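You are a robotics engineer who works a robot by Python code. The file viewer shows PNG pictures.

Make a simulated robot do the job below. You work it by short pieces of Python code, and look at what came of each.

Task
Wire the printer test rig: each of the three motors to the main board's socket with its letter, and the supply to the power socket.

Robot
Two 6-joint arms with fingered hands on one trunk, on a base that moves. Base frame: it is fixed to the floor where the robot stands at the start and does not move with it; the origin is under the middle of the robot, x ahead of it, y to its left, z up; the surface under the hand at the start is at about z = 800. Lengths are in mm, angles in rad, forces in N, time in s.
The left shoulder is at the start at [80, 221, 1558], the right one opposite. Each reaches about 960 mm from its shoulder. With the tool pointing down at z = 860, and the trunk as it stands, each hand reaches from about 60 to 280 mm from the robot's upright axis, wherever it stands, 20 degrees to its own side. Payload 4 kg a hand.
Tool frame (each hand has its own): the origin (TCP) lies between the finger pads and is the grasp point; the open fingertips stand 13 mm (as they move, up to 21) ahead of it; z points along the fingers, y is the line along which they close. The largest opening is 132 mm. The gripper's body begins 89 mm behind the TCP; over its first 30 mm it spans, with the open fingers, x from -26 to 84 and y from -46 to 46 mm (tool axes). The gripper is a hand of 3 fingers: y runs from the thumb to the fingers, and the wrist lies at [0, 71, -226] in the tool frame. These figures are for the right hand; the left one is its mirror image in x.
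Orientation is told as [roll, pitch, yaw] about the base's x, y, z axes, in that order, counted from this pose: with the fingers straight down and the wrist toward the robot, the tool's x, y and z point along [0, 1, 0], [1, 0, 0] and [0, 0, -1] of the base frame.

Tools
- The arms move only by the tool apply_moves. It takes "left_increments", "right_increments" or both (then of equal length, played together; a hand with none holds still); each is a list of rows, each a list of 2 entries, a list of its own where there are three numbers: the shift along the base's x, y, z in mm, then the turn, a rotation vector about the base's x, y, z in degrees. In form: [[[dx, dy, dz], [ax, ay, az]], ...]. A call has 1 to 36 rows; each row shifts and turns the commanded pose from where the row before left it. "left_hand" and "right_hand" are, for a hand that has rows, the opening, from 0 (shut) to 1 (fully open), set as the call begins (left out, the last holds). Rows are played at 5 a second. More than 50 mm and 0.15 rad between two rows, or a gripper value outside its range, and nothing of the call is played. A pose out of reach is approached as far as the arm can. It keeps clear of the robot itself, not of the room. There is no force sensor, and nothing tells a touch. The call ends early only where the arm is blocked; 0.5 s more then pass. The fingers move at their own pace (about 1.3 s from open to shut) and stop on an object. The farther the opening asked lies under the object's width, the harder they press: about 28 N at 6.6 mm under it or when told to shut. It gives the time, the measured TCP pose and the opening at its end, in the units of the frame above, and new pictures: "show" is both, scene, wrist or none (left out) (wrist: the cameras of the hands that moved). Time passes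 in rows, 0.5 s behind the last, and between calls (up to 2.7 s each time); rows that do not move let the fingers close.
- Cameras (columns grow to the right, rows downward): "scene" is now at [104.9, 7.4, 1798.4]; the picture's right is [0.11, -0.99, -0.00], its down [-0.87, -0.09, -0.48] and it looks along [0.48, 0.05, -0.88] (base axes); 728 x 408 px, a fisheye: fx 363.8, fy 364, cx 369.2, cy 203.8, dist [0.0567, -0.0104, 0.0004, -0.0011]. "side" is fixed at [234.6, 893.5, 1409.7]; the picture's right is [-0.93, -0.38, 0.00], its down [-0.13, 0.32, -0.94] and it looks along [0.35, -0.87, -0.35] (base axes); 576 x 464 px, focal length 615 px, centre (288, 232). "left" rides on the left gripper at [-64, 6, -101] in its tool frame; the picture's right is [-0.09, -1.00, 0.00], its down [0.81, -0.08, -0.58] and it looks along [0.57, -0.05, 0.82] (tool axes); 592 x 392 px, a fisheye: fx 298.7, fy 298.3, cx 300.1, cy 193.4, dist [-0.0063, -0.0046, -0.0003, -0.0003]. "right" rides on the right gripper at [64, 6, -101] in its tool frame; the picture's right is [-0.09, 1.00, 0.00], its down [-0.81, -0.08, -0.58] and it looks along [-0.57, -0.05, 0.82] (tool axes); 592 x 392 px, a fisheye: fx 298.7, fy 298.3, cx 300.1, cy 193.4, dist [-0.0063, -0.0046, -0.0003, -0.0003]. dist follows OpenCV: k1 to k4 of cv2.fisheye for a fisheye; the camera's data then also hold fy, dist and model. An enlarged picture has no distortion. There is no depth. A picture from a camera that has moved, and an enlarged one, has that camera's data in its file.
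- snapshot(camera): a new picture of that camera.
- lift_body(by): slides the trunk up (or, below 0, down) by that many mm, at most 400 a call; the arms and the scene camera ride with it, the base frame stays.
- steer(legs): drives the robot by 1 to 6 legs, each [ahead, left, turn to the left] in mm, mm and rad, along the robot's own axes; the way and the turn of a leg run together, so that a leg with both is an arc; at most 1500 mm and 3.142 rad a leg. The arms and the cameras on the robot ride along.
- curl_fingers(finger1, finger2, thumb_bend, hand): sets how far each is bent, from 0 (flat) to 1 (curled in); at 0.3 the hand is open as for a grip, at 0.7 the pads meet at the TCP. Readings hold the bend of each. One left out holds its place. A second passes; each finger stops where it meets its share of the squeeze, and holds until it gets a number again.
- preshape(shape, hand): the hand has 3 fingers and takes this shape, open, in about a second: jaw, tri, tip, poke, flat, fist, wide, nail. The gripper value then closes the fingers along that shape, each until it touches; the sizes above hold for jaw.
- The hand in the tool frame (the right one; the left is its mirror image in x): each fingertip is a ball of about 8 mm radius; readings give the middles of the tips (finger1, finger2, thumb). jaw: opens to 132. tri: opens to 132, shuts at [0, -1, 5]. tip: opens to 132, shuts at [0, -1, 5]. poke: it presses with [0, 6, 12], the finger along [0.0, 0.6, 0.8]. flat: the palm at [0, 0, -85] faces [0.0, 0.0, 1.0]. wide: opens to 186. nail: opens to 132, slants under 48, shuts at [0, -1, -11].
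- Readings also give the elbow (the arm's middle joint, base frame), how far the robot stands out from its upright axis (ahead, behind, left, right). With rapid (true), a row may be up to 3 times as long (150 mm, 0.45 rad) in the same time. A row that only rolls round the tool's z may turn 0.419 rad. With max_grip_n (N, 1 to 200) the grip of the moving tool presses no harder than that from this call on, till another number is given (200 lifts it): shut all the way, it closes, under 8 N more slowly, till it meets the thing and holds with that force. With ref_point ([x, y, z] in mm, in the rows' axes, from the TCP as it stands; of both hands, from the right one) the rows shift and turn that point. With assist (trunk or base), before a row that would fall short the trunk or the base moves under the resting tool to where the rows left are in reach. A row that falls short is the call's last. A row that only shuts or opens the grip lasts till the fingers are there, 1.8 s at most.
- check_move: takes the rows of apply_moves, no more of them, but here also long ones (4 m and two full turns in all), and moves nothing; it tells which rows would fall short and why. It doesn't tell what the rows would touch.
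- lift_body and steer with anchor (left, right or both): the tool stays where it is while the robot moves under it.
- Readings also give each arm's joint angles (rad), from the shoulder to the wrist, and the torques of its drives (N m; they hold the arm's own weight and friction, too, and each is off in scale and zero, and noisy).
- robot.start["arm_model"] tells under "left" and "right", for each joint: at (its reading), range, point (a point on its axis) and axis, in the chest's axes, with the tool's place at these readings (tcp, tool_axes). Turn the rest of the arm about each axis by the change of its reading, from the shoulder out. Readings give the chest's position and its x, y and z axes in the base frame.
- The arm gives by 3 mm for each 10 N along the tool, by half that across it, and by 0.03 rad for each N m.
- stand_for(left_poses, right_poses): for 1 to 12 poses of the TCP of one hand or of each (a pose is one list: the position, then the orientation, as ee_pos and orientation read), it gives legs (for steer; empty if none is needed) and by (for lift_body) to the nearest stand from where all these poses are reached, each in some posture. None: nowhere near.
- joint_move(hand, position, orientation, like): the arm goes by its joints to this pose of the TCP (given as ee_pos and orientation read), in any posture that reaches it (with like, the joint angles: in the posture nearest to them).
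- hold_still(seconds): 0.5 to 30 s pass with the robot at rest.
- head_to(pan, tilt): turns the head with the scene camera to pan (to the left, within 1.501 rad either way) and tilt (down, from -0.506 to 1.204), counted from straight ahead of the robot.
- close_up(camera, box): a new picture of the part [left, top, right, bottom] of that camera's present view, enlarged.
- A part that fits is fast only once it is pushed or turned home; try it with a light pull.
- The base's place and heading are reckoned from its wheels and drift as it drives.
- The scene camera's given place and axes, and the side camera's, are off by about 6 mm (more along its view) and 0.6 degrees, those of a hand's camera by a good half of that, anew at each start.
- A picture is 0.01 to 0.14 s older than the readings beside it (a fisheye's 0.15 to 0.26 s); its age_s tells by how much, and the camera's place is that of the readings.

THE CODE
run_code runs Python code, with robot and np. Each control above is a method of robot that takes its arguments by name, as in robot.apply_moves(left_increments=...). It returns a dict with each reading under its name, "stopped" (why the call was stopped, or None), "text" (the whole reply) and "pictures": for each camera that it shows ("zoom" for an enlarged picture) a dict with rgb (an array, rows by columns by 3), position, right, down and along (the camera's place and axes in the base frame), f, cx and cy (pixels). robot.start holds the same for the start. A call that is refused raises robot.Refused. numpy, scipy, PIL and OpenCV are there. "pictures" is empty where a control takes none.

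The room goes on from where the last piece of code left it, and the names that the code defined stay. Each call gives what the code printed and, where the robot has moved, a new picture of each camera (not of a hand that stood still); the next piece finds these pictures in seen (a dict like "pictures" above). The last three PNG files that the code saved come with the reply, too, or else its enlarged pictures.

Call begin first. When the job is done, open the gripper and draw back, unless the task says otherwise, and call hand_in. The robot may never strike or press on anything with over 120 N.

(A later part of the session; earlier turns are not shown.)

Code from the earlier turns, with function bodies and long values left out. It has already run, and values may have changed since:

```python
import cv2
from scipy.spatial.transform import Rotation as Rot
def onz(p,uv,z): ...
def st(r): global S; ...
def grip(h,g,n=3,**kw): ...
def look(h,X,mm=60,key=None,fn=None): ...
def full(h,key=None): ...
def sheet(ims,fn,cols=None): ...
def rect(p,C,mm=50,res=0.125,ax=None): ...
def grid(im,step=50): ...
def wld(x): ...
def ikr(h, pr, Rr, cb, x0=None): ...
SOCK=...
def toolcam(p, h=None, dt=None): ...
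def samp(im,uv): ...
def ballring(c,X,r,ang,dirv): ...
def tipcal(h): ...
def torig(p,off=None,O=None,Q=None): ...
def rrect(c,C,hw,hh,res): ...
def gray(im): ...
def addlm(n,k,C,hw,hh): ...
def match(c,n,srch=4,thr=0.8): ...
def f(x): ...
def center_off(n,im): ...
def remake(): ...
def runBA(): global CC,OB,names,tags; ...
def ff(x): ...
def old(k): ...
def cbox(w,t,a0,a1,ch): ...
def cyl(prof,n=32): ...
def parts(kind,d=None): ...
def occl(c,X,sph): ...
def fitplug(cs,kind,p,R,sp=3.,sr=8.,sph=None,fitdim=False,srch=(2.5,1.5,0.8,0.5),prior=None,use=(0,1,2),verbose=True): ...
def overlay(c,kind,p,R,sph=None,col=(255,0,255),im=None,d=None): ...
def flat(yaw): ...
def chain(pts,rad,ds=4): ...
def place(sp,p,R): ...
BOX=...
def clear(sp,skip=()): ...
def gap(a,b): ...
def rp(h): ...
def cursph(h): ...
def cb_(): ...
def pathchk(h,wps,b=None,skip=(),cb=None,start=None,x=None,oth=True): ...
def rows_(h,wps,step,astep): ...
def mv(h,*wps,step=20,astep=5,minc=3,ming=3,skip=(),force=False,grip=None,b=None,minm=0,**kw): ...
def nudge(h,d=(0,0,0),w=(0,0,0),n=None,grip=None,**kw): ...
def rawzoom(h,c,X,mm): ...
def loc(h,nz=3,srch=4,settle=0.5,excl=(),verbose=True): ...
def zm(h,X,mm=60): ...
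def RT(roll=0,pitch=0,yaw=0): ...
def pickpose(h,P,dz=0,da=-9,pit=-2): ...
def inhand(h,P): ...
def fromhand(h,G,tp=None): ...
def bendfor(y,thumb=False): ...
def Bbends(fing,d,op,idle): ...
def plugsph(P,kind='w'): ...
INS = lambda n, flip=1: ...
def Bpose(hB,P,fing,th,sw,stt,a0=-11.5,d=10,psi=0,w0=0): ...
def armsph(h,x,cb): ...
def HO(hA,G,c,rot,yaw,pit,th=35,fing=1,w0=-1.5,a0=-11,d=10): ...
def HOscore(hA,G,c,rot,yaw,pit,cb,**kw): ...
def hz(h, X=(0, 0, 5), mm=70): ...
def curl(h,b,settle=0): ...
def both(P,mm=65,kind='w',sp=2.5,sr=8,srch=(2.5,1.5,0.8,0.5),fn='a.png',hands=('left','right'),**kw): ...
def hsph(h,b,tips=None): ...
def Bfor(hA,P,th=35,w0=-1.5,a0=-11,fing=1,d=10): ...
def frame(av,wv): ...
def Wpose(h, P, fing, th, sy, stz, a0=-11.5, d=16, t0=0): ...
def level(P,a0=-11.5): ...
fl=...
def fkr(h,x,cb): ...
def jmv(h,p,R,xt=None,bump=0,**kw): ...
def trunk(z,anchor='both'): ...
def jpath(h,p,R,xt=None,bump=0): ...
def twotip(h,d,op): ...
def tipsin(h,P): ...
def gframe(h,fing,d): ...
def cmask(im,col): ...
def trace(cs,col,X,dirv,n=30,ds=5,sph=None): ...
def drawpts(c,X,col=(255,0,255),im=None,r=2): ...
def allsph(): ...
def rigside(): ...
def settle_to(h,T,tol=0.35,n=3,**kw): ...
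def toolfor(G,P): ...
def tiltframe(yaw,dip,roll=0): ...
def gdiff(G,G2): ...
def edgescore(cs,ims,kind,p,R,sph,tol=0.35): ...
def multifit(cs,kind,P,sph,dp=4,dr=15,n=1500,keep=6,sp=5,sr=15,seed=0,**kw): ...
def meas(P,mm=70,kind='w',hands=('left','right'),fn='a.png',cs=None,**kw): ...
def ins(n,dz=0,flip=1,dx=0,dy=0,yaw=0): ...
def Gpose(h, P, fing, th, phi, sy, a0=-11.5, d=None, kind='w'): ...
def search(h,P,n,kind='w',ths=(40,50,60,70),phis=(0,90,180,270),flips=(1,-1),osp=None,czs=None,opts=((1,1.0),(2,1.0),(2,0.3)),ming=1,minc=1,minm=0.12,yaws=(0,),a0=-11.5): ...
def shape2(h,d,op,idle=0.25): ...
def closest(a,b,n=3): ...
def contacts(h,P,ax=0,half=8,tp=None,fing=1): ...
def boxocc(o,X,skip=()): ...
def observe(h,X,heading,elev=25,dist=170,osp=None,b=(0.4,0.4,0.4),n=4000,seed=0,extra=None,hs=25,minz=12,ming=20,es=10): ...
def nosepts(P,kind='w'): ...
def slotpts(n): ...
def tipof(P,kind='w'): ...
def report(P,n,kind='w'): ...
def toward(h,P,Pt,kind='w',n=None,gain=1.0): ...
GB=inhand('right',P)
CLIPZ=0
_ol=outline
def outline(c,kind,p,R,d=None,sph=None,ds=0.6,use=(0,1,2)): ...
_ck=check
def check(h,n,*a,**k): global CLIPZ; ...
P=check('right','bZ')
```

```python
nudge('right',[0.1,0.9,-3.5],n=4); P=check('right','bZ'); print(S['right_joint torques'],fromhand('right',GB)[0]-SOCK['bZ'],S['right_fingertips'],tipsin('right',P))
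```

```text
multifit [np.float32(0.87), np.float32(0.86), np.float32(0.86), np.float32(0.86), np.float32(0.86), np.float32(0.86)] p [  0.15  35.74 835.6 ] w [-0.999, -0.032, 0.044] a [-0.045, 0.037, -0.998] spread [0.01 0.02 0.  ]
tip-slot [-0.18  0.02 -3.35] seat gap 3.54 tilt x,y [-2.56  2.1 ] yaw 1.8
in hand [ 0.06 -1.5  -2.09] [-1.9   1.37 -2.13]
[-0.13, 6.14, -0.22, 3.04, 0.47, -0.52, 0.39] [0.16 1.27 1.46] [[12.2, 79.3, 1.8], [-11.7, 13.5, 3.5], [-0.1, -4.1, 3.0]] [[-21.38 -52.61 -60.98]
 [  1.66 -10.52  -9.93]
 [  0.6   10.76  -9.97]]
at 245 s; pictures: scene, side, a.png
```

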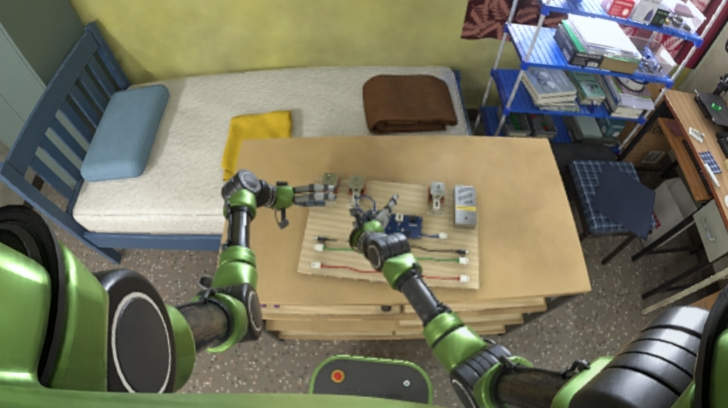

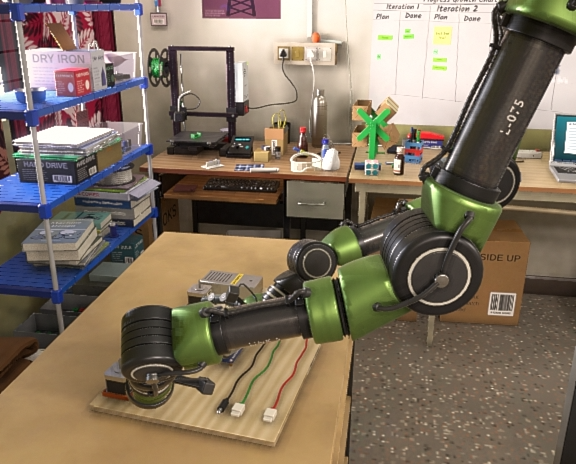

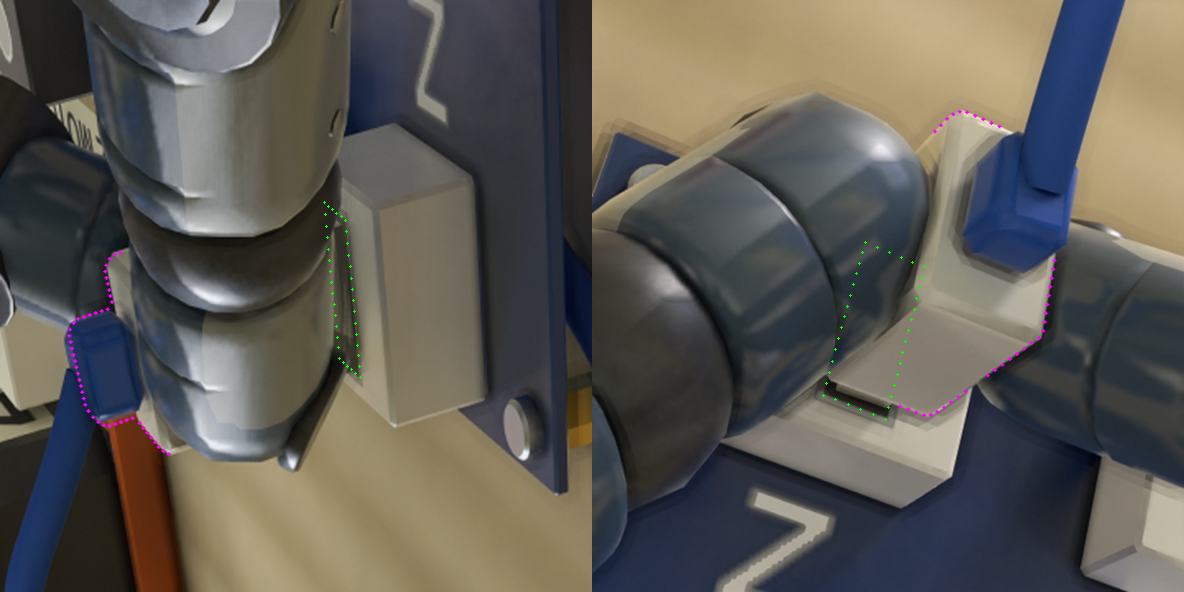

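```python
nudge('right',[-0.9,0.9,-3],n=3); P=check('right','bZ',G=inhand('right',P) if False else GB,dp=1.5); print(S['right_joint torques'],fromhand('right',GB)[0]-SOCK['bZ'],S['right_fingertips'],tipsin('right',P))
```

```text
multifit [np.float32(0.86), np.float32(0.86), np.float32(0.86), np.float32(0.86), np.float32(0.86), np.float32(0.86)] p [  0.22  35.89 831.82] w [-0.999, -0.042, 0.012] a [-0.014, 0.03, -0.999] spread [0.01 0.01 0.  ]
tip-slot [ 0.1   0.12 -7.13] seat gap -0.23 tilt x,y [-0.79  1.72] yaw 2.4
in hand [-0.32 -1.79 -2.17] [-1.57 -0.43 -2.73]
[-1.0, 6.31, -1.06, 4.19, 0.49, -0.41, 0.36] [-0.16  1.71 -2.39] [[12.2, 79.3, 1.8], [-11.7, 13.5, 3.5], [-0.1, -4.1, 3.0]] [[-22.31 -52.93 -59.87]
 [  1.84 -10.26  -9.82]
 [  0.55  11.01  -9.96]]
at 247 s; pictures: scene, right, side, a.png
```

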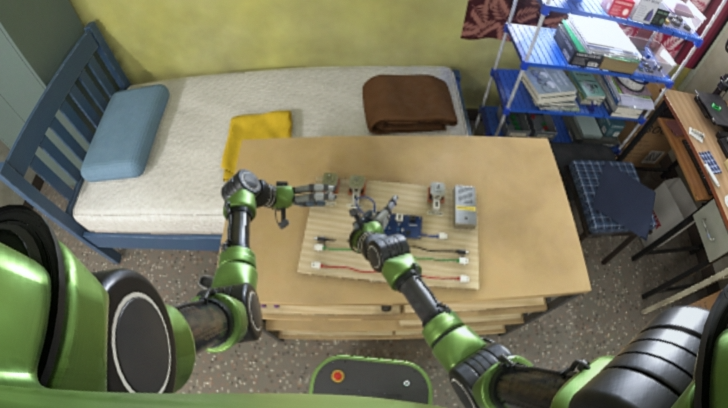

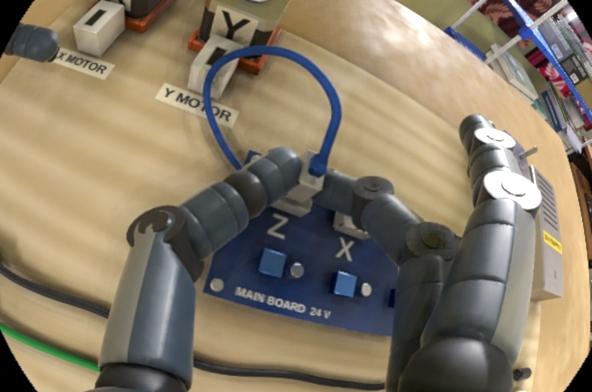

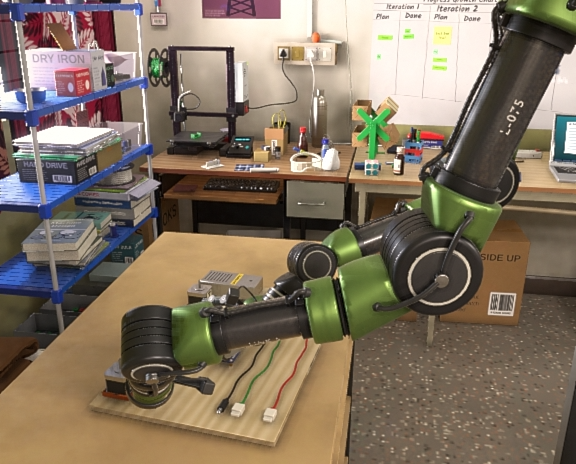

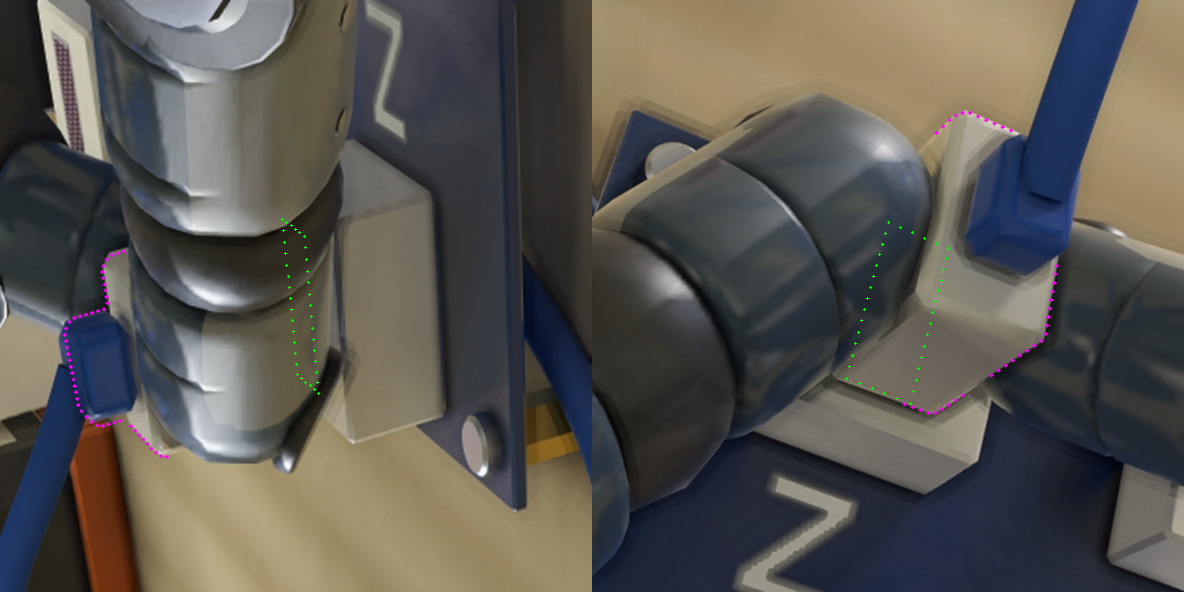

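```python
nudge('right',[0.4,-1.2,5.6],n=4); GB=inhand('right',P); P=check('right','bZ',G=(GB[0],GB[1]),dp=1.5) if False else P
loc('right',verbose=False); GB=inhand('right',P); p0=rp('right')[0]
nudge('right',[0,0,2.0],n=2); loc('right',verbose=False); print('hand rose',rp('right')[0]-p0); GB=inhand('right',P); P=check('right','bZ',dp=1.2); print(S['right_joint torques'])
```

```text
hand rose [ 0.56 -0.49  1.88]
multifit [np.float32(0.86), np.float32(0.86), np.float32(0.86), np.float32(0.86), np.float32(0.84), np.float32(0.84)] p [ -0.02  34.9  833.05] w [-0.997, 0.02, 0.07] a [-0.071, -0.069, -0.995] spread [0.14 0.4  0.22]
tip-slot [-0.53 -1.55 -5.88] seat gap 0.99 tilt x,y [-4.08 -3.98] yaw -1.2
in hand [ 0.39 -1.07 -0.85] [5.68 3.39 3.51]
[-0.65, 15.5, -0.32, 12.38, -0.52, 2.29, -0.77]
at 251 s; pictures: scene, right, side, a.png
```

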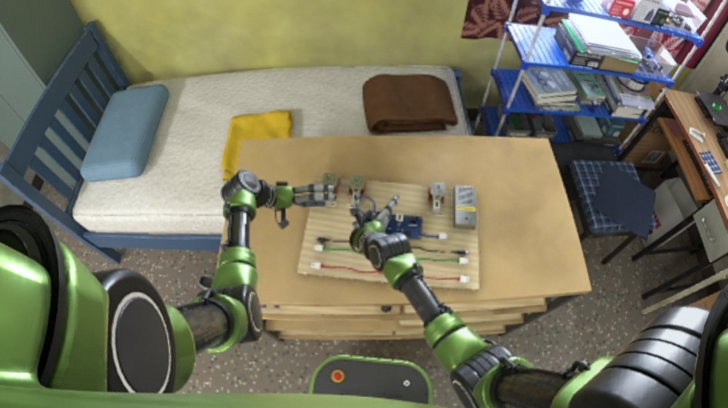

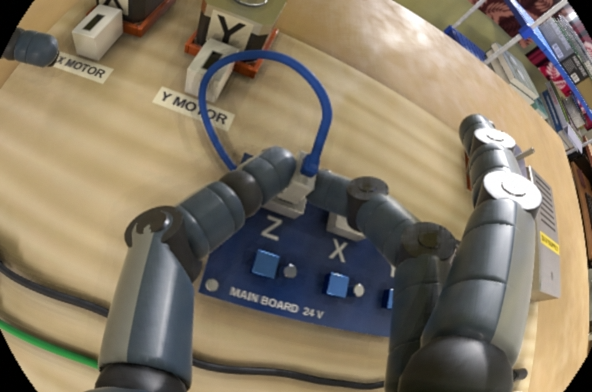

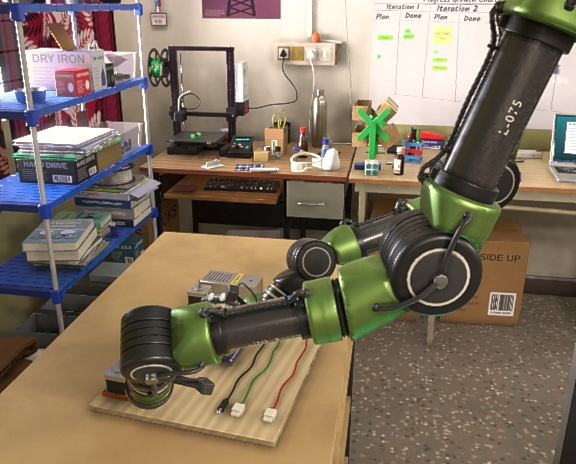

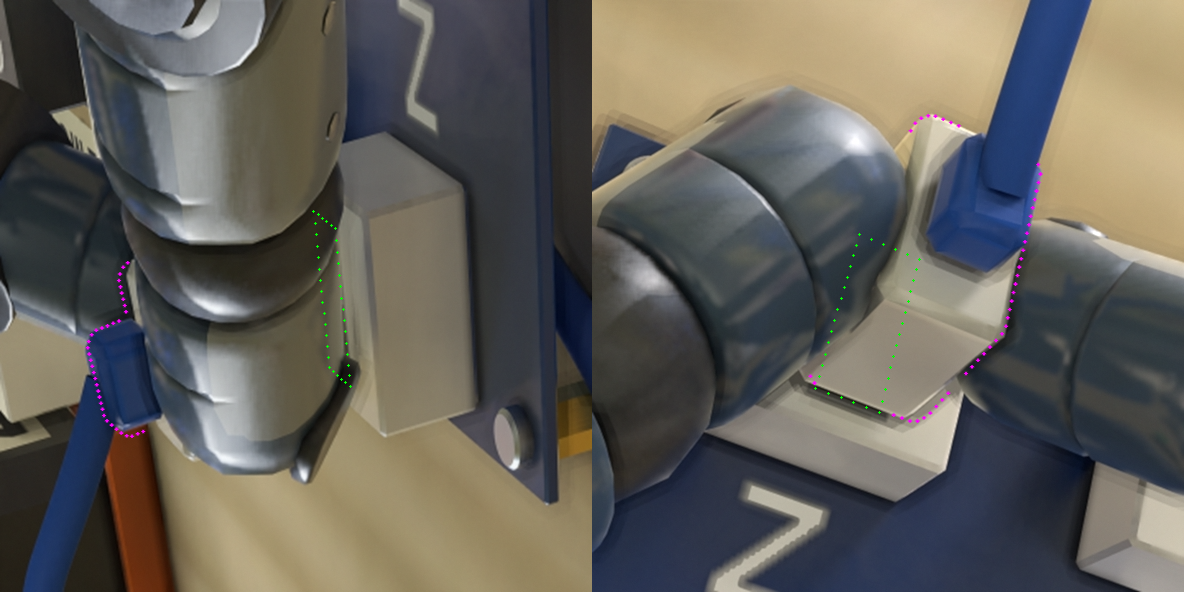

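```python
nudge('right',[-0.6,0.3,-7],n=4); print(S['right_joint torques']); nudge('right',[0,0,2.5],n=2); print(S['right_joint torques'])
curl('right',[None,0.64,0.64],0.5)
t,R=rp('right'); mv('right',(t-R[:,2]*15+[0,0,4],R),(t-R[:,2]*45+[0,0,8],R),step=10,minc=-1)
def inspect(n,kind='w',flip=1,mm=50,hands=('left','right'),fn='a.png',rel=True):
    global CLIPZ
    if rel:
        for i,h in enumerate(hands): loc(h,verbose=False,settle=0.5 if i==0 else 0,excl=(n,))
    CLIPZ=SOCK[n][2]
    try:
        Pp=ins(n,0,flip); cs=[zm(h,SOCK[n]+[0,0,8],mm) for h in hands]; P=meas(Pp,kind=kind,cs=cs,dp=0.8,dr=2,keep=2,fn=fn,sp=1.5,sr=4,use=(0,2))
    finally: CLIPZ=0
    report(P,n,kind); return P
P=inspect('bZ')
```

```text
[-1.48, 8.81, -0.08, 6.11, 0.13, 0.46, -0.02]
[-2.07, 9.31, -0.62, 7.03, 0.15, 0.48, -0.07]
curl right [0.25, 0.64, 0.64] [[12.2, 79.3, 1.8], [-11.6, 18.2, 4.6], [-0.1, -19.1, 3.1]]
mv right margin 0.986 clear (5.8, 'bZ') gap 56.4 err [0.34 0.03 1.99] 0.1
multifit [np.float32(0.9), np.float32(0.9), np.float32(0.9), np.float32(0.9), np.float32(0.9), np.float32(0.9)] p [ -0.07  36.27 832.52] w [-1.0, -0.029, -0.003] a [0.004, -0.037, -0.999] spread [0.01 0.   0.  ]
tip-slot [-0.06  0.03 -6.43] seat gap 0.46 tilt x,y [ 0.25 -2.15] yaw 1.6
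at 257 s; pictures: scene, right, side, a.png
```

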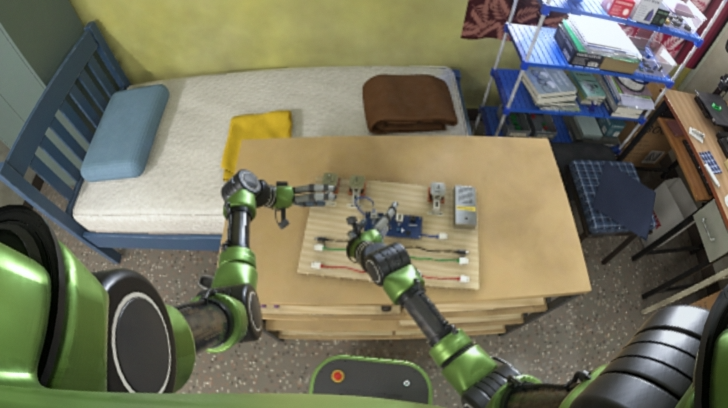

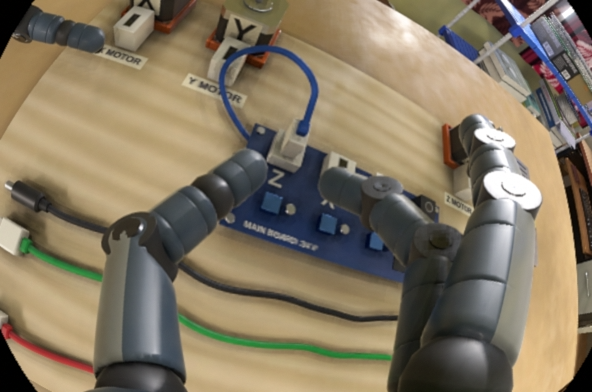

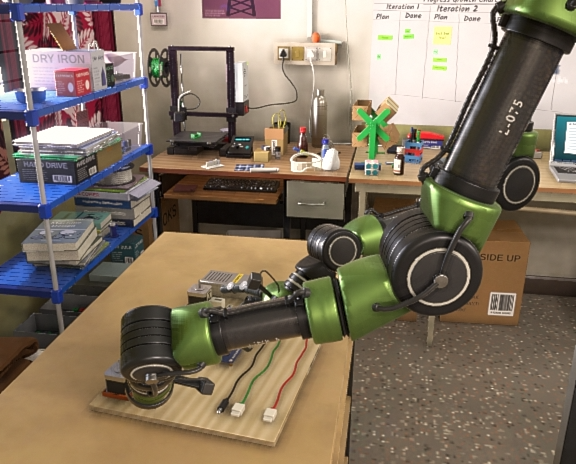

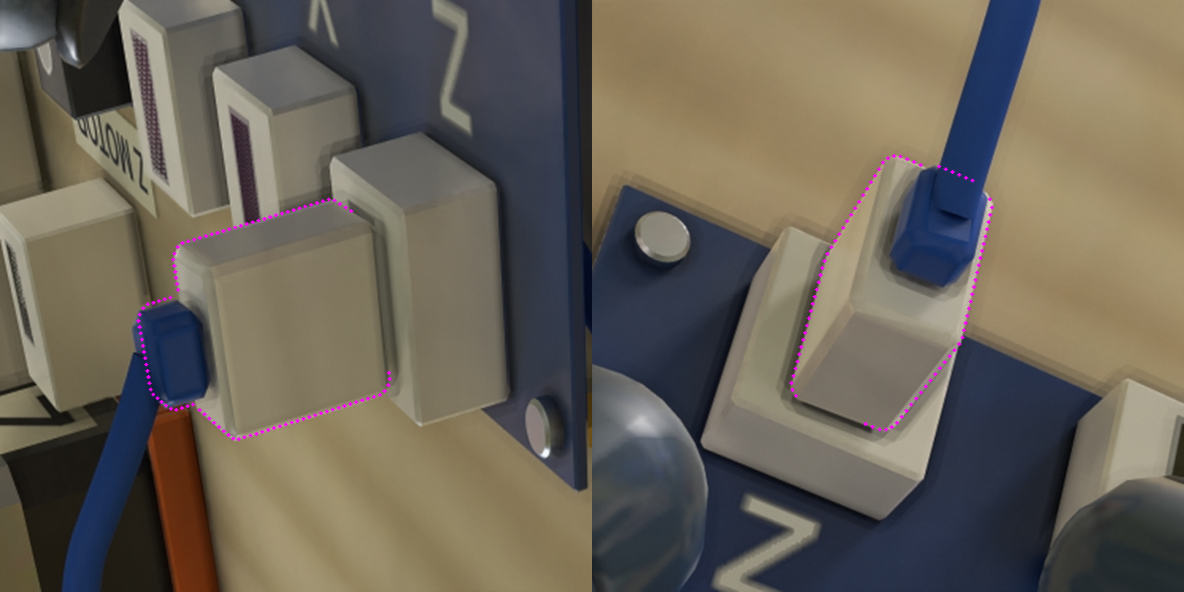

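```python
def pinchpush(h,n,T,fing=2,push=7,N=22):
    mv(h,(T[0]-T[1][:,2]*14,T[1]),T,step=8,minc=0.5); loc(h,verbose=False,excl=(n,)); settle_to(h,T,tol=0.6,n=1,excl=(n,))
    nudge(h,n=1,max_grip_n=N); curl(h,[None,0.75,0.75] if fing==2 else [0.75,None,0.75],0.5); q0=np.array(S[h+'_joint torques'])
    nudge(h,[0,0,-push],n=5); print('dtorque',np.array(S[h+'_joint torques'])-q0); nudge(h,[0,0,push-2.5],n=2)
B=Gpose('right',ins('bZ'),2,58,180,1,a0=-12.5)[:2]
pinchpush('right','bZ',B); curl('right',[None,0.64,0.64],0.5)
t,R=rp('right'); mv('right',(t-R[:,2]*15+[0,0,4],R),(t-R[:,2]*45+[0,0,8],R),step=10,minc=-1)
P=inspect('bZ')
```

```text
mv right margin 0.968 clear (4.7, 'bZ') gap 55.1 err [-2.17  0.89 -0.61] 0.4
settled right [-0.61  0.18  0.76]
curl right [0.25, 0.69, 0.7] [[12.2, 79.3, 1.8], [-12.1, 10.8, 4.1], [-0.1, -7.2, 3.3]]
dtorque [-0.82 -4.3  -0.4  -4.96  0.45 -1.4   0.62]
curl right [0.25, 0.64, 0.64] [[12.2, 79.3, 1.8], [-12.0, 18.3, 5.5], [-0.1, -19.4, 4.5]]
mv right margin 0.997 clear (8.2, 'bZ') gap 57.0 err [-1.93  0.7  -1.81] 0.0
multifit [np.float32(0.88), np.float32(0.87), np.float32(0.87), np.float32(0.87), np.float32(0.87), np.float32(0.87)] p [  0.26  35.4  832.57] w [-0.999, -0.029, 0.022] a [-0.025, 0.127, -0.992] spread [0.   0.   0.01]
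tip-slot [ 0.06  0.3  -6.33] seat gap 0.51 tilt x,y [-1.45  7.27] yaw 1.7
at 268 s; pictures: scene, right, side, a.png
```

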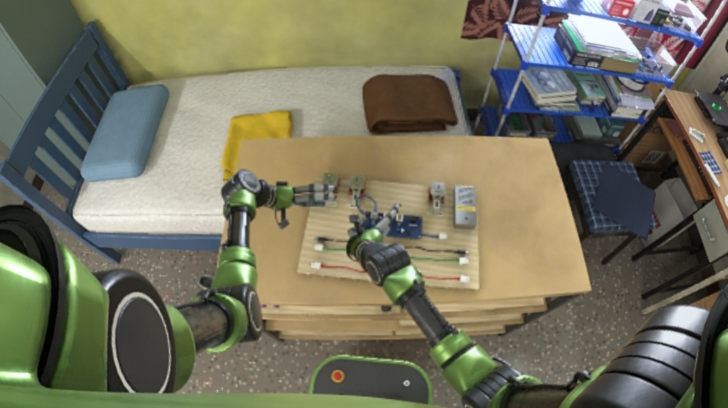

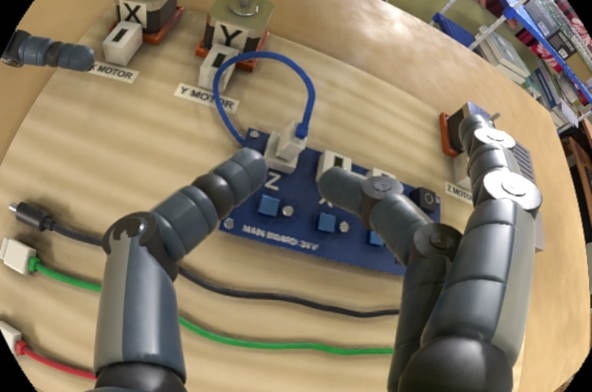

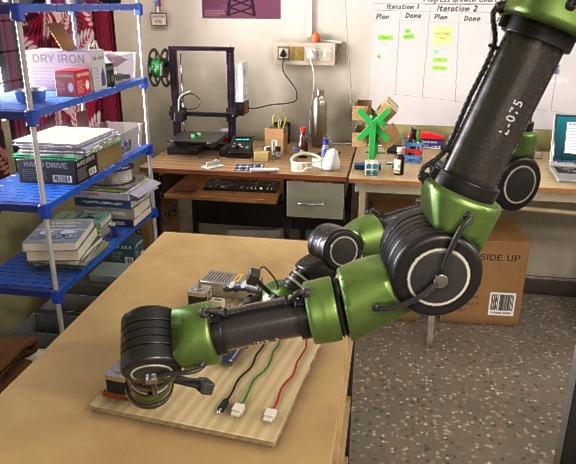

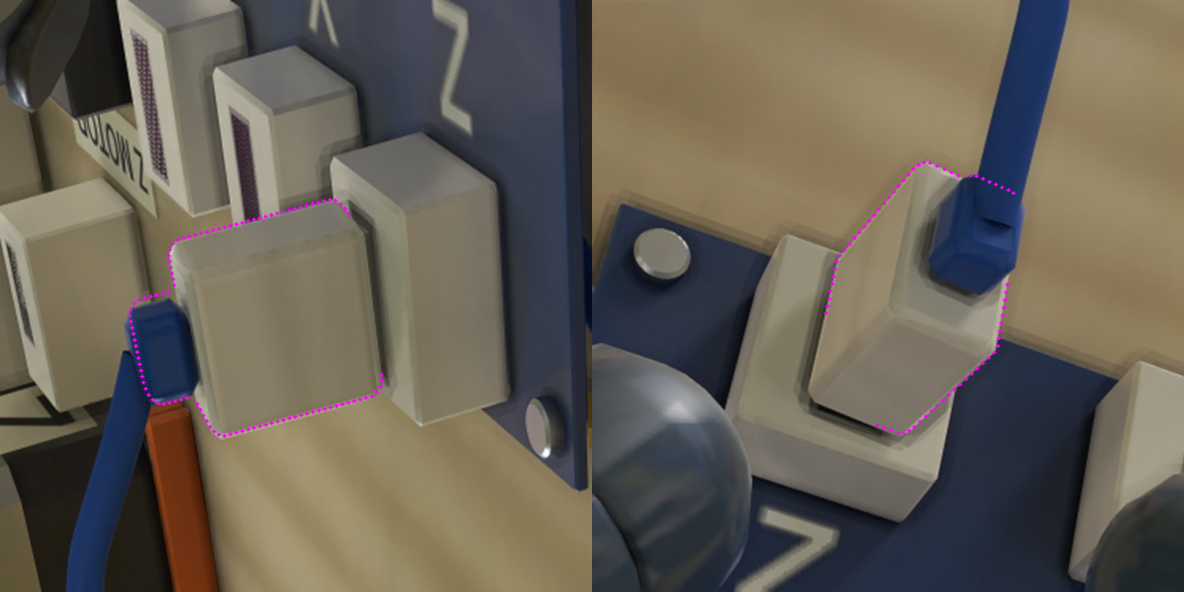

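```python
def addplugbox(n):
    c=SOCK[n]; BOX['plug'+n]=(c[0]-8,c[0]+8,c[1]-6.5,c[1]+6.5,c[2],c[2]+(18.5 if n not in('bP','sup') else 22.5)); BOX['rel'+n]=(c[0]-4.5,c[0]+4.5,c[1]-4,c[1]+4,c[2],c[2]+32)
addplugbox('bZ')
t,R=rp('right'); mv('right',(t+[-30,-30,50],R)); t,R=rp('left'); mv('left',(t+[-20,20,50],R))
st(robot.preshape(shape='jaw',hand='right'))
trunk(1538,anchor=None)
grip('right',0.25,n=3)
jmv('right',[-45,-165,885],RT(0,-15),xt=[0,0.35,1.1,0,-1.9,0])
loc('right'); cs=[zm('right',[-25,-140,815],150)]; sheet(cs,'a.png')
```

```text
mv right margin 0.811 clear (34.9, 'relbZ') gap 85.3 err [-1.9   1.53  1.74] 0.2
mv left margin 0.621 clear (23.7, 'mX') gap 106.3 err [ 0.92  0.87 -0.1 ] 0.2
trunk [-567.16   -5.   1535.99    0.23]
mv right margin 0.065 clear (35.7, 'sup') gap 126.1 err [-1.09 -0.78 -0.31] 0.2
loc right [ -44.41 -165.37  884.67] off [-1.35 -0.61  0.01] sd [0.23 0.08 0.36] vs read [1.36 0.24 0.08] n 8 res 0.21
at 279 s; pictures: scene, right, left, side, a.png
```

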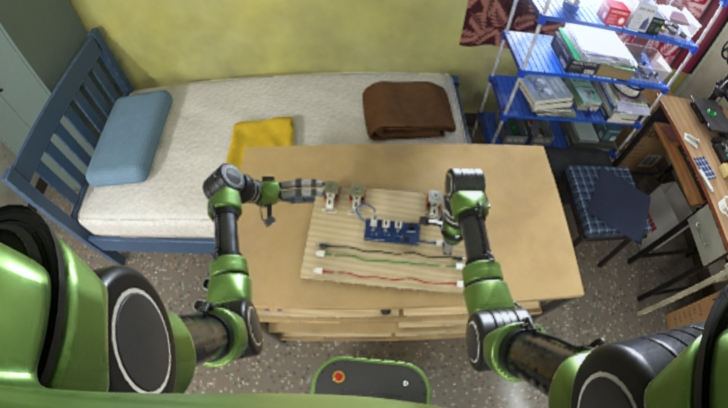

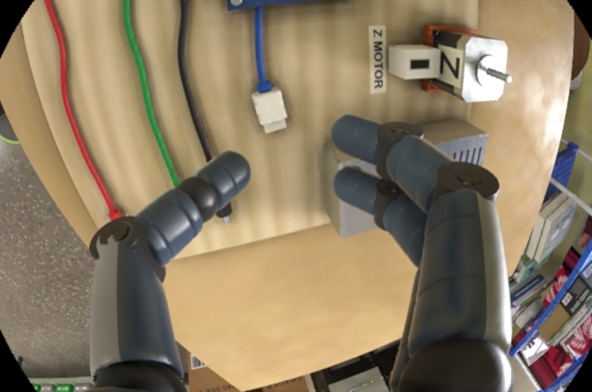

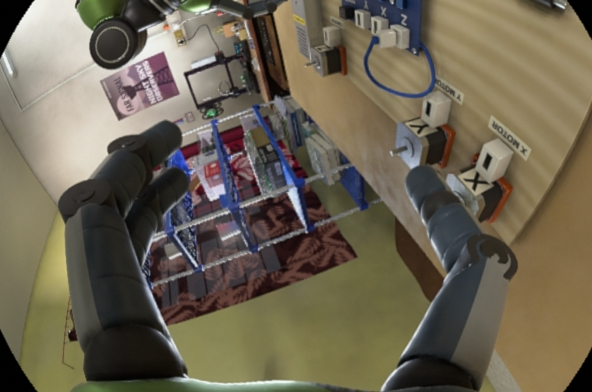

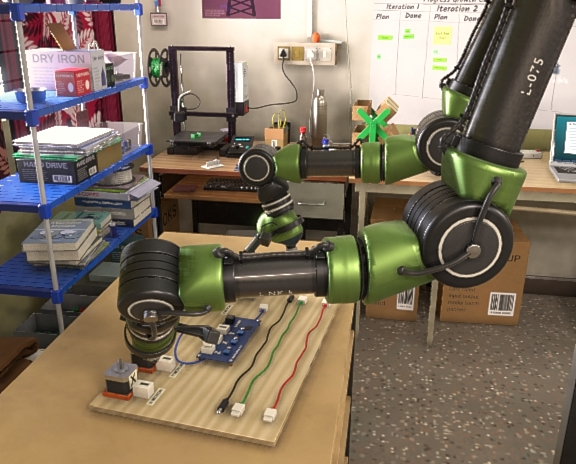

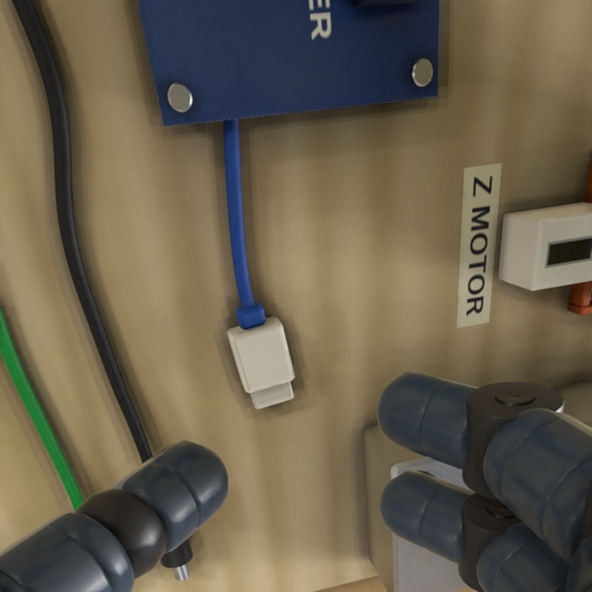

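```python
def flatfit(h,X,yaw,kind='w',mm=60):
    z=817 if kind=='w' else 818; c=zm(h,[X[0],X[1],z],mm); R=flat(yaw); P0=(np.array([X[0],X[1],z])+R[:,2]*(9 if kind=='w' else 11),R)
    return meas(P0,kind=kind,cs=[c],dp=[2,2,0.01],dr=[0.01,0.01,6],sp=[4,4,0.15],sr=[0.6,0.6,10],keep=2)
Xb=onz(cs[0],(262,355),821); print(Xb); P=flatfit('right',Xb,-84)
GAr=(np.array([-9.1,-2,9.9]),np.array([[0,0,-1.],[1,0,0],[0,-1,0]]))
t,R=pickpose('right',P,1.5); print(R.T@(P[0]-t),(R.T@P[1]).round(2),pathchk('right',[(t+[0,0,18],RT(0,-5,6)),(t,R)],b=[0.61,0.61,0.61]))
spA=hsph('right',[0.68,0.68,0.655]); cb=cb_()
def standpose(h,G,xy,yaw,dip,sp,dz=0.8,roll=0):
    Pt=(np.r_[xy,830.],tiltframe(yaw,dip,roll)); T=toolfor(G,Pt); q=np.vstack([place(sp,*T),plugsph(Pt)]); low=(q[:,2]-q[:,3]).min()
    return (T[0]+[0,0,812+dz-low],T[1]),(Pt[0]+[0,0,812+dz-low],Pt[1])
for dip in [60,70,80]:
    for yaw in [-90,-105,-120,-135]:
        T,Pt=standpose('right',GAr,[-45,-155],yaw,dip,spA); x,m=ikr('right',*T,cb); print(dip,yaw,'z',round(Pt[0][2],1),round(m,2),clear(np.vstack([place(spA,*T),armsph('right',x,cb)]),skip=('rig',)),x)
```

```text
[ -41.26 -157.56  821.  ]
multifit [np.float32(0.91), np.float32(0.91), np.float32(0.91), np.float32(0.91), np.float32(0.9), np.float32(0.9)] p [ -40.06 -167.64  817.15] w [0.994, 0.105, -0.008] a [0.105, -0.994, 0.002] spread [0.01 0.02 0.06]
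[-9.   -0.19 10.35] [[-0.    0.   -1.  ]
 [ 1.    0.04  0.  ]
 [ 0.04 -1.   -0.  ]] (0.075, (-0.4, 'rig'), 231.8, array([-0.14,  0.54,  0.58,  0.02, -1.79,  0.03]))
60 -90 z 821.0 -2.7 (-11.5, 'sup') [ 0.33  0.78  0.23 -2.5   1.72 -3.  ]
60 -105 z 821.0 -2.09 (-7.0, 'sup') [ 0.29  0.78  0.23  0.71 -1.58 -0.8 ]
60 -120 z 821.0 -0.81 (6.9, 'sup') [ 0.33  0.6   0.23  0.89 -1.56 -0.66]
60 -135 z 821.0 0.37 (11.7, 'sup') [ 0.33  0.25  0.67  1.07 -1.56 -0.35]
70 -90 z 821.9 -3.21 (-11.5, 'sup') [ 0.4   0.82  0.23 -2.39  1.75 -3.  ]
70 -105 z 821.9 -2.43 (-6.2, 'sup') [ 0.39  0.65  0.23 -2.3   1.72 -3.  ]
70 -120 z 821.9 -1.86 (6.9, 'sup') [ 0.37  0.67  0.23  0.95 -1.56 -0.89]
70 -135 z 821.9 -0.5 (12.8, 'table') [ 0.38  0.47  0.23  1.16 -1.51 -0.77]
80 -90 z 822.8 -3.65 (-11.5, 'sup') [ 0.46  0.85  0.23 -2.3   1.8  -3.  ]
80 -105 z 822.8 -2.85 (-5.7, 'sup') [ 0.46  0.7   0.23 -2.19  1.75 -3.  ]
80 -120 z 822.8 -2.71 (7.6, 'sup') [ 0.43  0.45  0.23 -2.12  1.77 -3.  ]
80 -135 z 822.8 -1.8 (12.8, 'table') [ 0.4   0.57  0.23  1.23 -1.53 -1.05]
at 279 s; pictures: a.png
```

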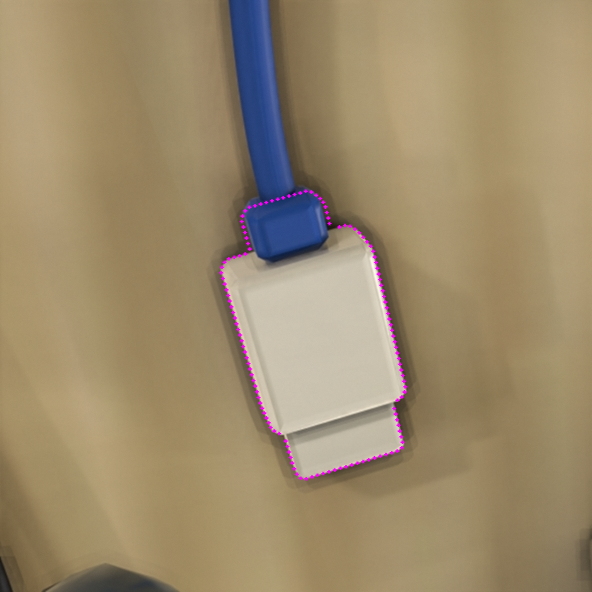

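```python
def prepick(h,P,kind='w',da=-9.3,op=0.2):
    grip(h,op,n=3); t,R=pickpose(h,P,3.2,da=da if kind=='w' else -11); yaw=np.degrees(np.arctan2(R[1,1],R[0,1]))
    mv(h,(t+[0,0,18],RT(0,-5,yaw)),(t,R),minc=0.5,step=8,astep=3); loc(h,verbose=False)
    c=zm(h,P[0]-9*P[1][:,2],65); P=meas(P,kind=kind,cs=[c],dp=[.5,.5,0.01],dr=[0.01,0.01,2],sp=[2,2,0.15],sr=[0.6,0.6,6],keep=1)
    t,R=pickpose(h,P,1.0,da=da if kind=='w' else -11); p,R1=rp(h); nudge(h,t-p,Rot.from_matrix(R@R1.T).as_rotvec(degrees=True),n=2); loc(h,verbose=False)
    print('pick err',t-rp(h)[0],'z',rp(h)[0][2]); return P
P=prepick('right',P)
print(pathchk('right',[toolfor(GAr,(np.array([-42,-190,845.]),tiltframe(-100,10))),toolfor(GAr,(np.array([-48,-185,855.]),tiltframe(-130,50))),toolfor(GAr,(np.array([-50,-160,840.]),tiltframe(-140,72))),standpose('right',GAr,[-50,-155],-140,64,spA)[0]],b=[0.68,0.68,0.655],start=(rp('right')[0]+[0,0,6],rp('right')[1])))
```

```text
mv right margin 0.074 clear (1.3, 'rig') gap 231.5 err [ 0.22  0.31 -0.51] 0.2
multifit [np.float32(0.89), np.float32(0.89), np.float32(0.89), np.float32(0.89)] p [ -40.2  -167.46  817.17] w [0.994, 0.108, -0.004] a [0.108, -0.994, -0.006] spread [0.   0.02 0.03]
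pick err [ 0.47 -0.05 -0.45] z 827.448731643573
(0.08, (0.8, 'rig'), 244.5, array([ 0.35,  0.19,  0.7 ,  1.17, -1.52, -0.4 ]))
at 284 s; pictures: scene, right, side, a.png
```

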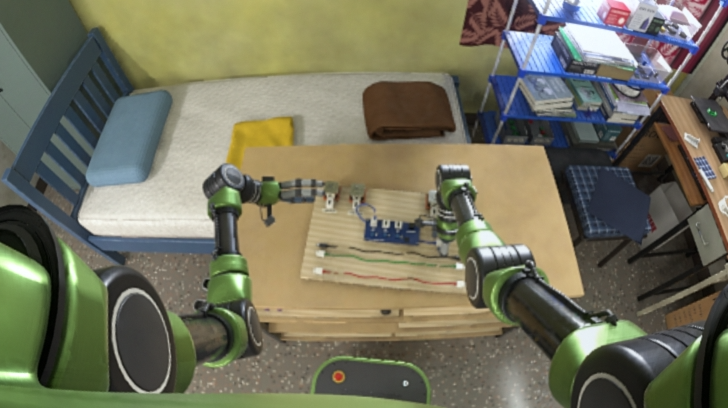

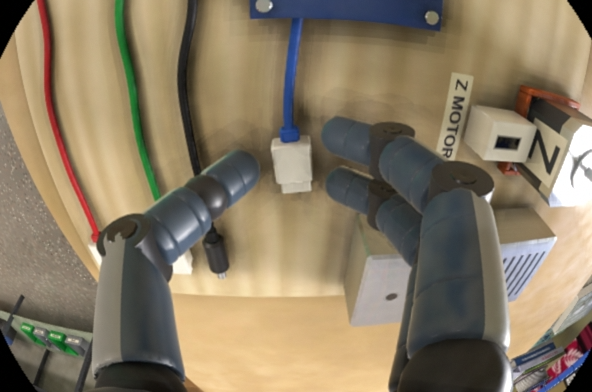

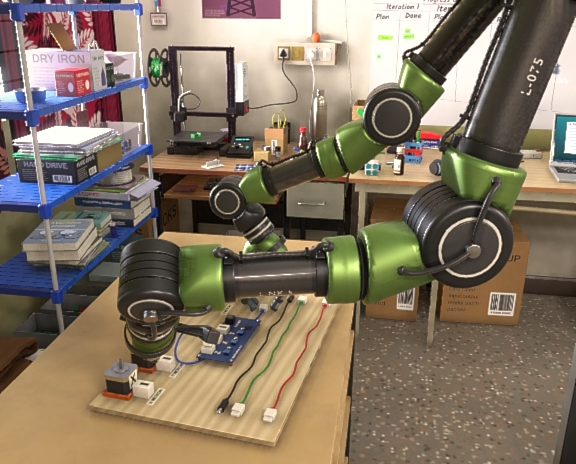

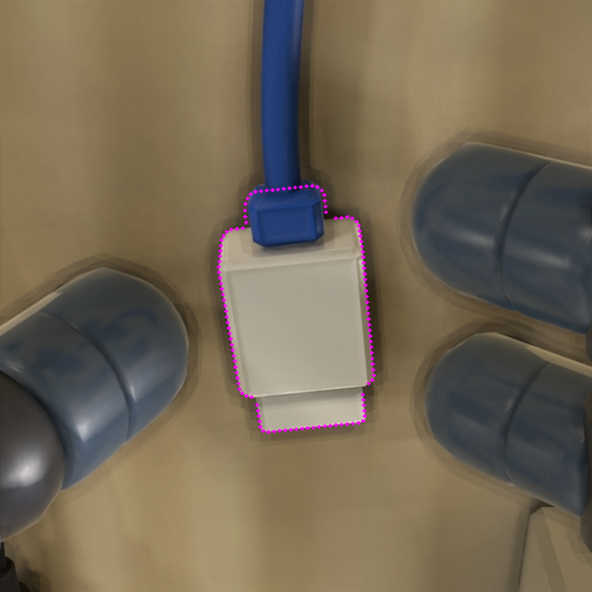

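```python
def openok(h): return S[h+'_opening']
r=grip('right',0.0,n=4,max_grip_n=8); print(r['right_opening'],r['right_fingertips'])
nudge('right',[0,0,7],n=2); ims=[hz('right',(0,0,8),60)['rgb']]; print(S['right_opening'],S['right_fingertips'])
assert 9.5<S['right_opening']<15
mv('right',toolfor(GAr,(np.array([-42,-190,845.]),tiltframe(-100,10))),toolfor(GAr,(np.array([-48,-185,855.]),tiltframe(-130,50))),step=10,astep=5,minc=1)
ims+=[hz('right',(0,0,8),60)['rgb']]; fl=full('left'); fr=full('right'); print(S['right_opening'],S['right_fingertips'])
Ts,Ps=standpose('right',GAr,[-50,-155],-140,64,spA,dz=1.5)
mv('right',toolfor(GAr,(np.array([-50,-160,840.]),tiltframe(-140,72))),Ts,step=8,astep=5,minc=0)
ims+=[hz('right',(0,0,8),60)['rgb']]; print(S['right_opening'],S['right_fingertips'])
grip('right',0.24,n=3)
sheet([cv2.resize(i,(392,392)) for i in ims],'a.png'); sheet([fl,fr],'b.png')
```

```text
11.9 [[12.4, 13.9, 4.4], [-13.0, 14.3, 4.4], [1.1, -13.3, 3.6]]
8.6 [[12.5, 11.0, 4.1], [-12.1, 12.1, 5.2], [0.3, -8.9, 2.3]]
Traceback (most recent call last):
  File "code79", line 5, in <module>
    assert 9.5<S['right_opening']<15
           ^^^^^^^^^^^^^^^^^^^^^^^^^
AssertionError
at 287 s; pictures: scene, right, side, 819_zoom.png
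```

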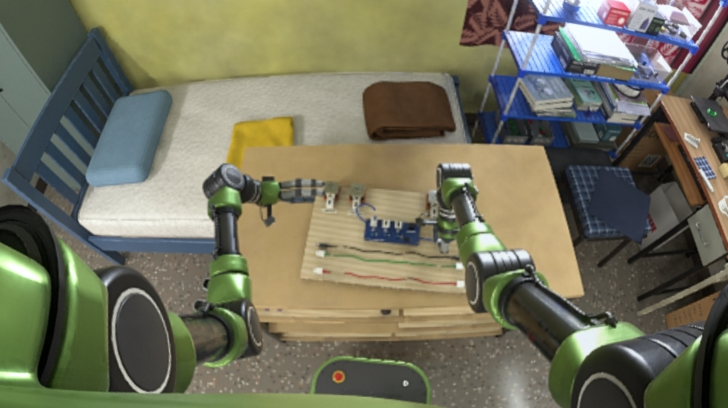

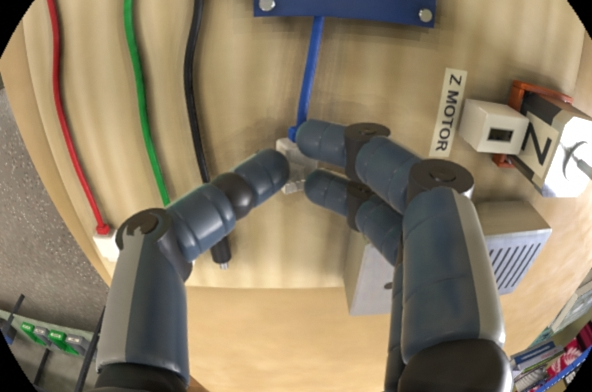

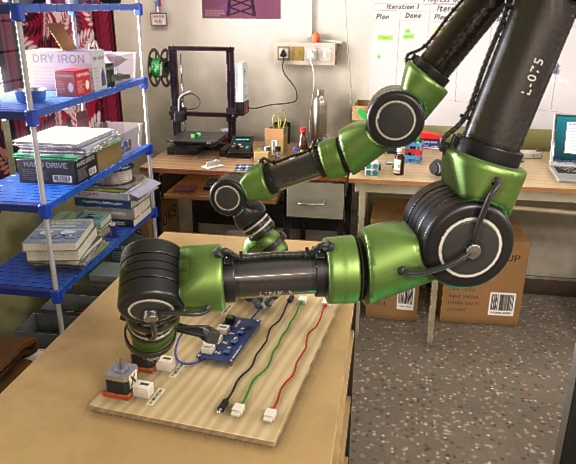

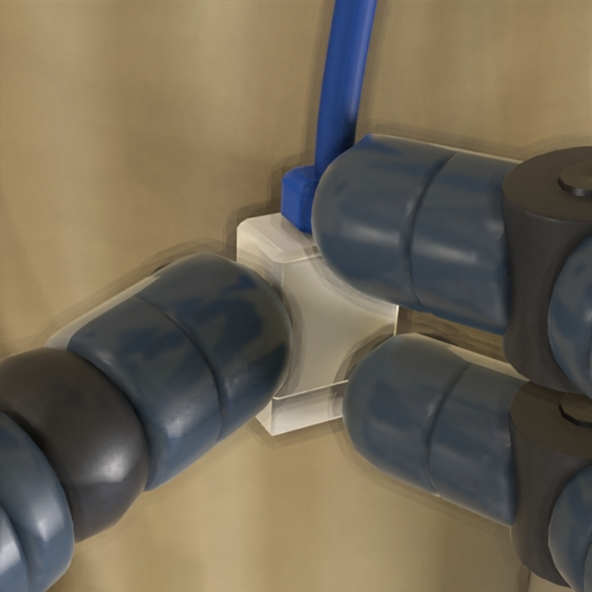

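```python
grip('right',0.3,n=2); nudge('right',[0,0,12],n=3); mv('right',([-45,-160,872],RT(0,-10)))
st(robot.preshape(shape='nail',hand='right')); r=grip('right',0.2,n=6); print(r['right_opening'],r['right_fingertips'],r['right_bend'])
loc('right'); P=meas(P,cs=[zm('right',P[0]-9*P[1][:,2],60)],dp=[2,2,0.01],dr=[0.01,0.01,6],sp=[4,4,0.15],sr=[0.6,0.6,10],keep=2,fn=None)
t,R=rp('right'); s_=torig(look('side',wld(t+R@[0,0,-35]),150)); 
ims=[meas.ims[0],grid(rect(s_,t+R@np.array([0,0,-35.]),150,0.3,ax=(R[:,1],R[:,2])),50)]; sheet(ims,'a.png')
```

```text
mv right margin 0.058 clear (19.0, 'sup') gap 228.2 err [ 2.12  1.21 -0.01] 0.4
27.2 [[12.2, 21.6, -11.3], [-12.1, 20.0, -10.4], [0.6, -21.8, -11.9]] [0.67, 0.67, 0.48]
loc right [ -43.26 -159.22  871.57] off [-0.9   0.07 -0.69] sd [0.2  0.08 0.32] vs read [-0.27 -0.44 -0.22] n 8 res 0.17
multifit [np.float32(0.9), np.float32(0.9), np.float32(0.9), np.float32(0.9), np.float32(0.9), np.float32(0.9)] p [ -40.25 -168.66  817.25] w [0.996, 0.084, -0.0] a [0.084, -0.996, -0.007] spread [0.   0.02 0.04]
at 295 s; pictures: scene, right, side, a.png
```

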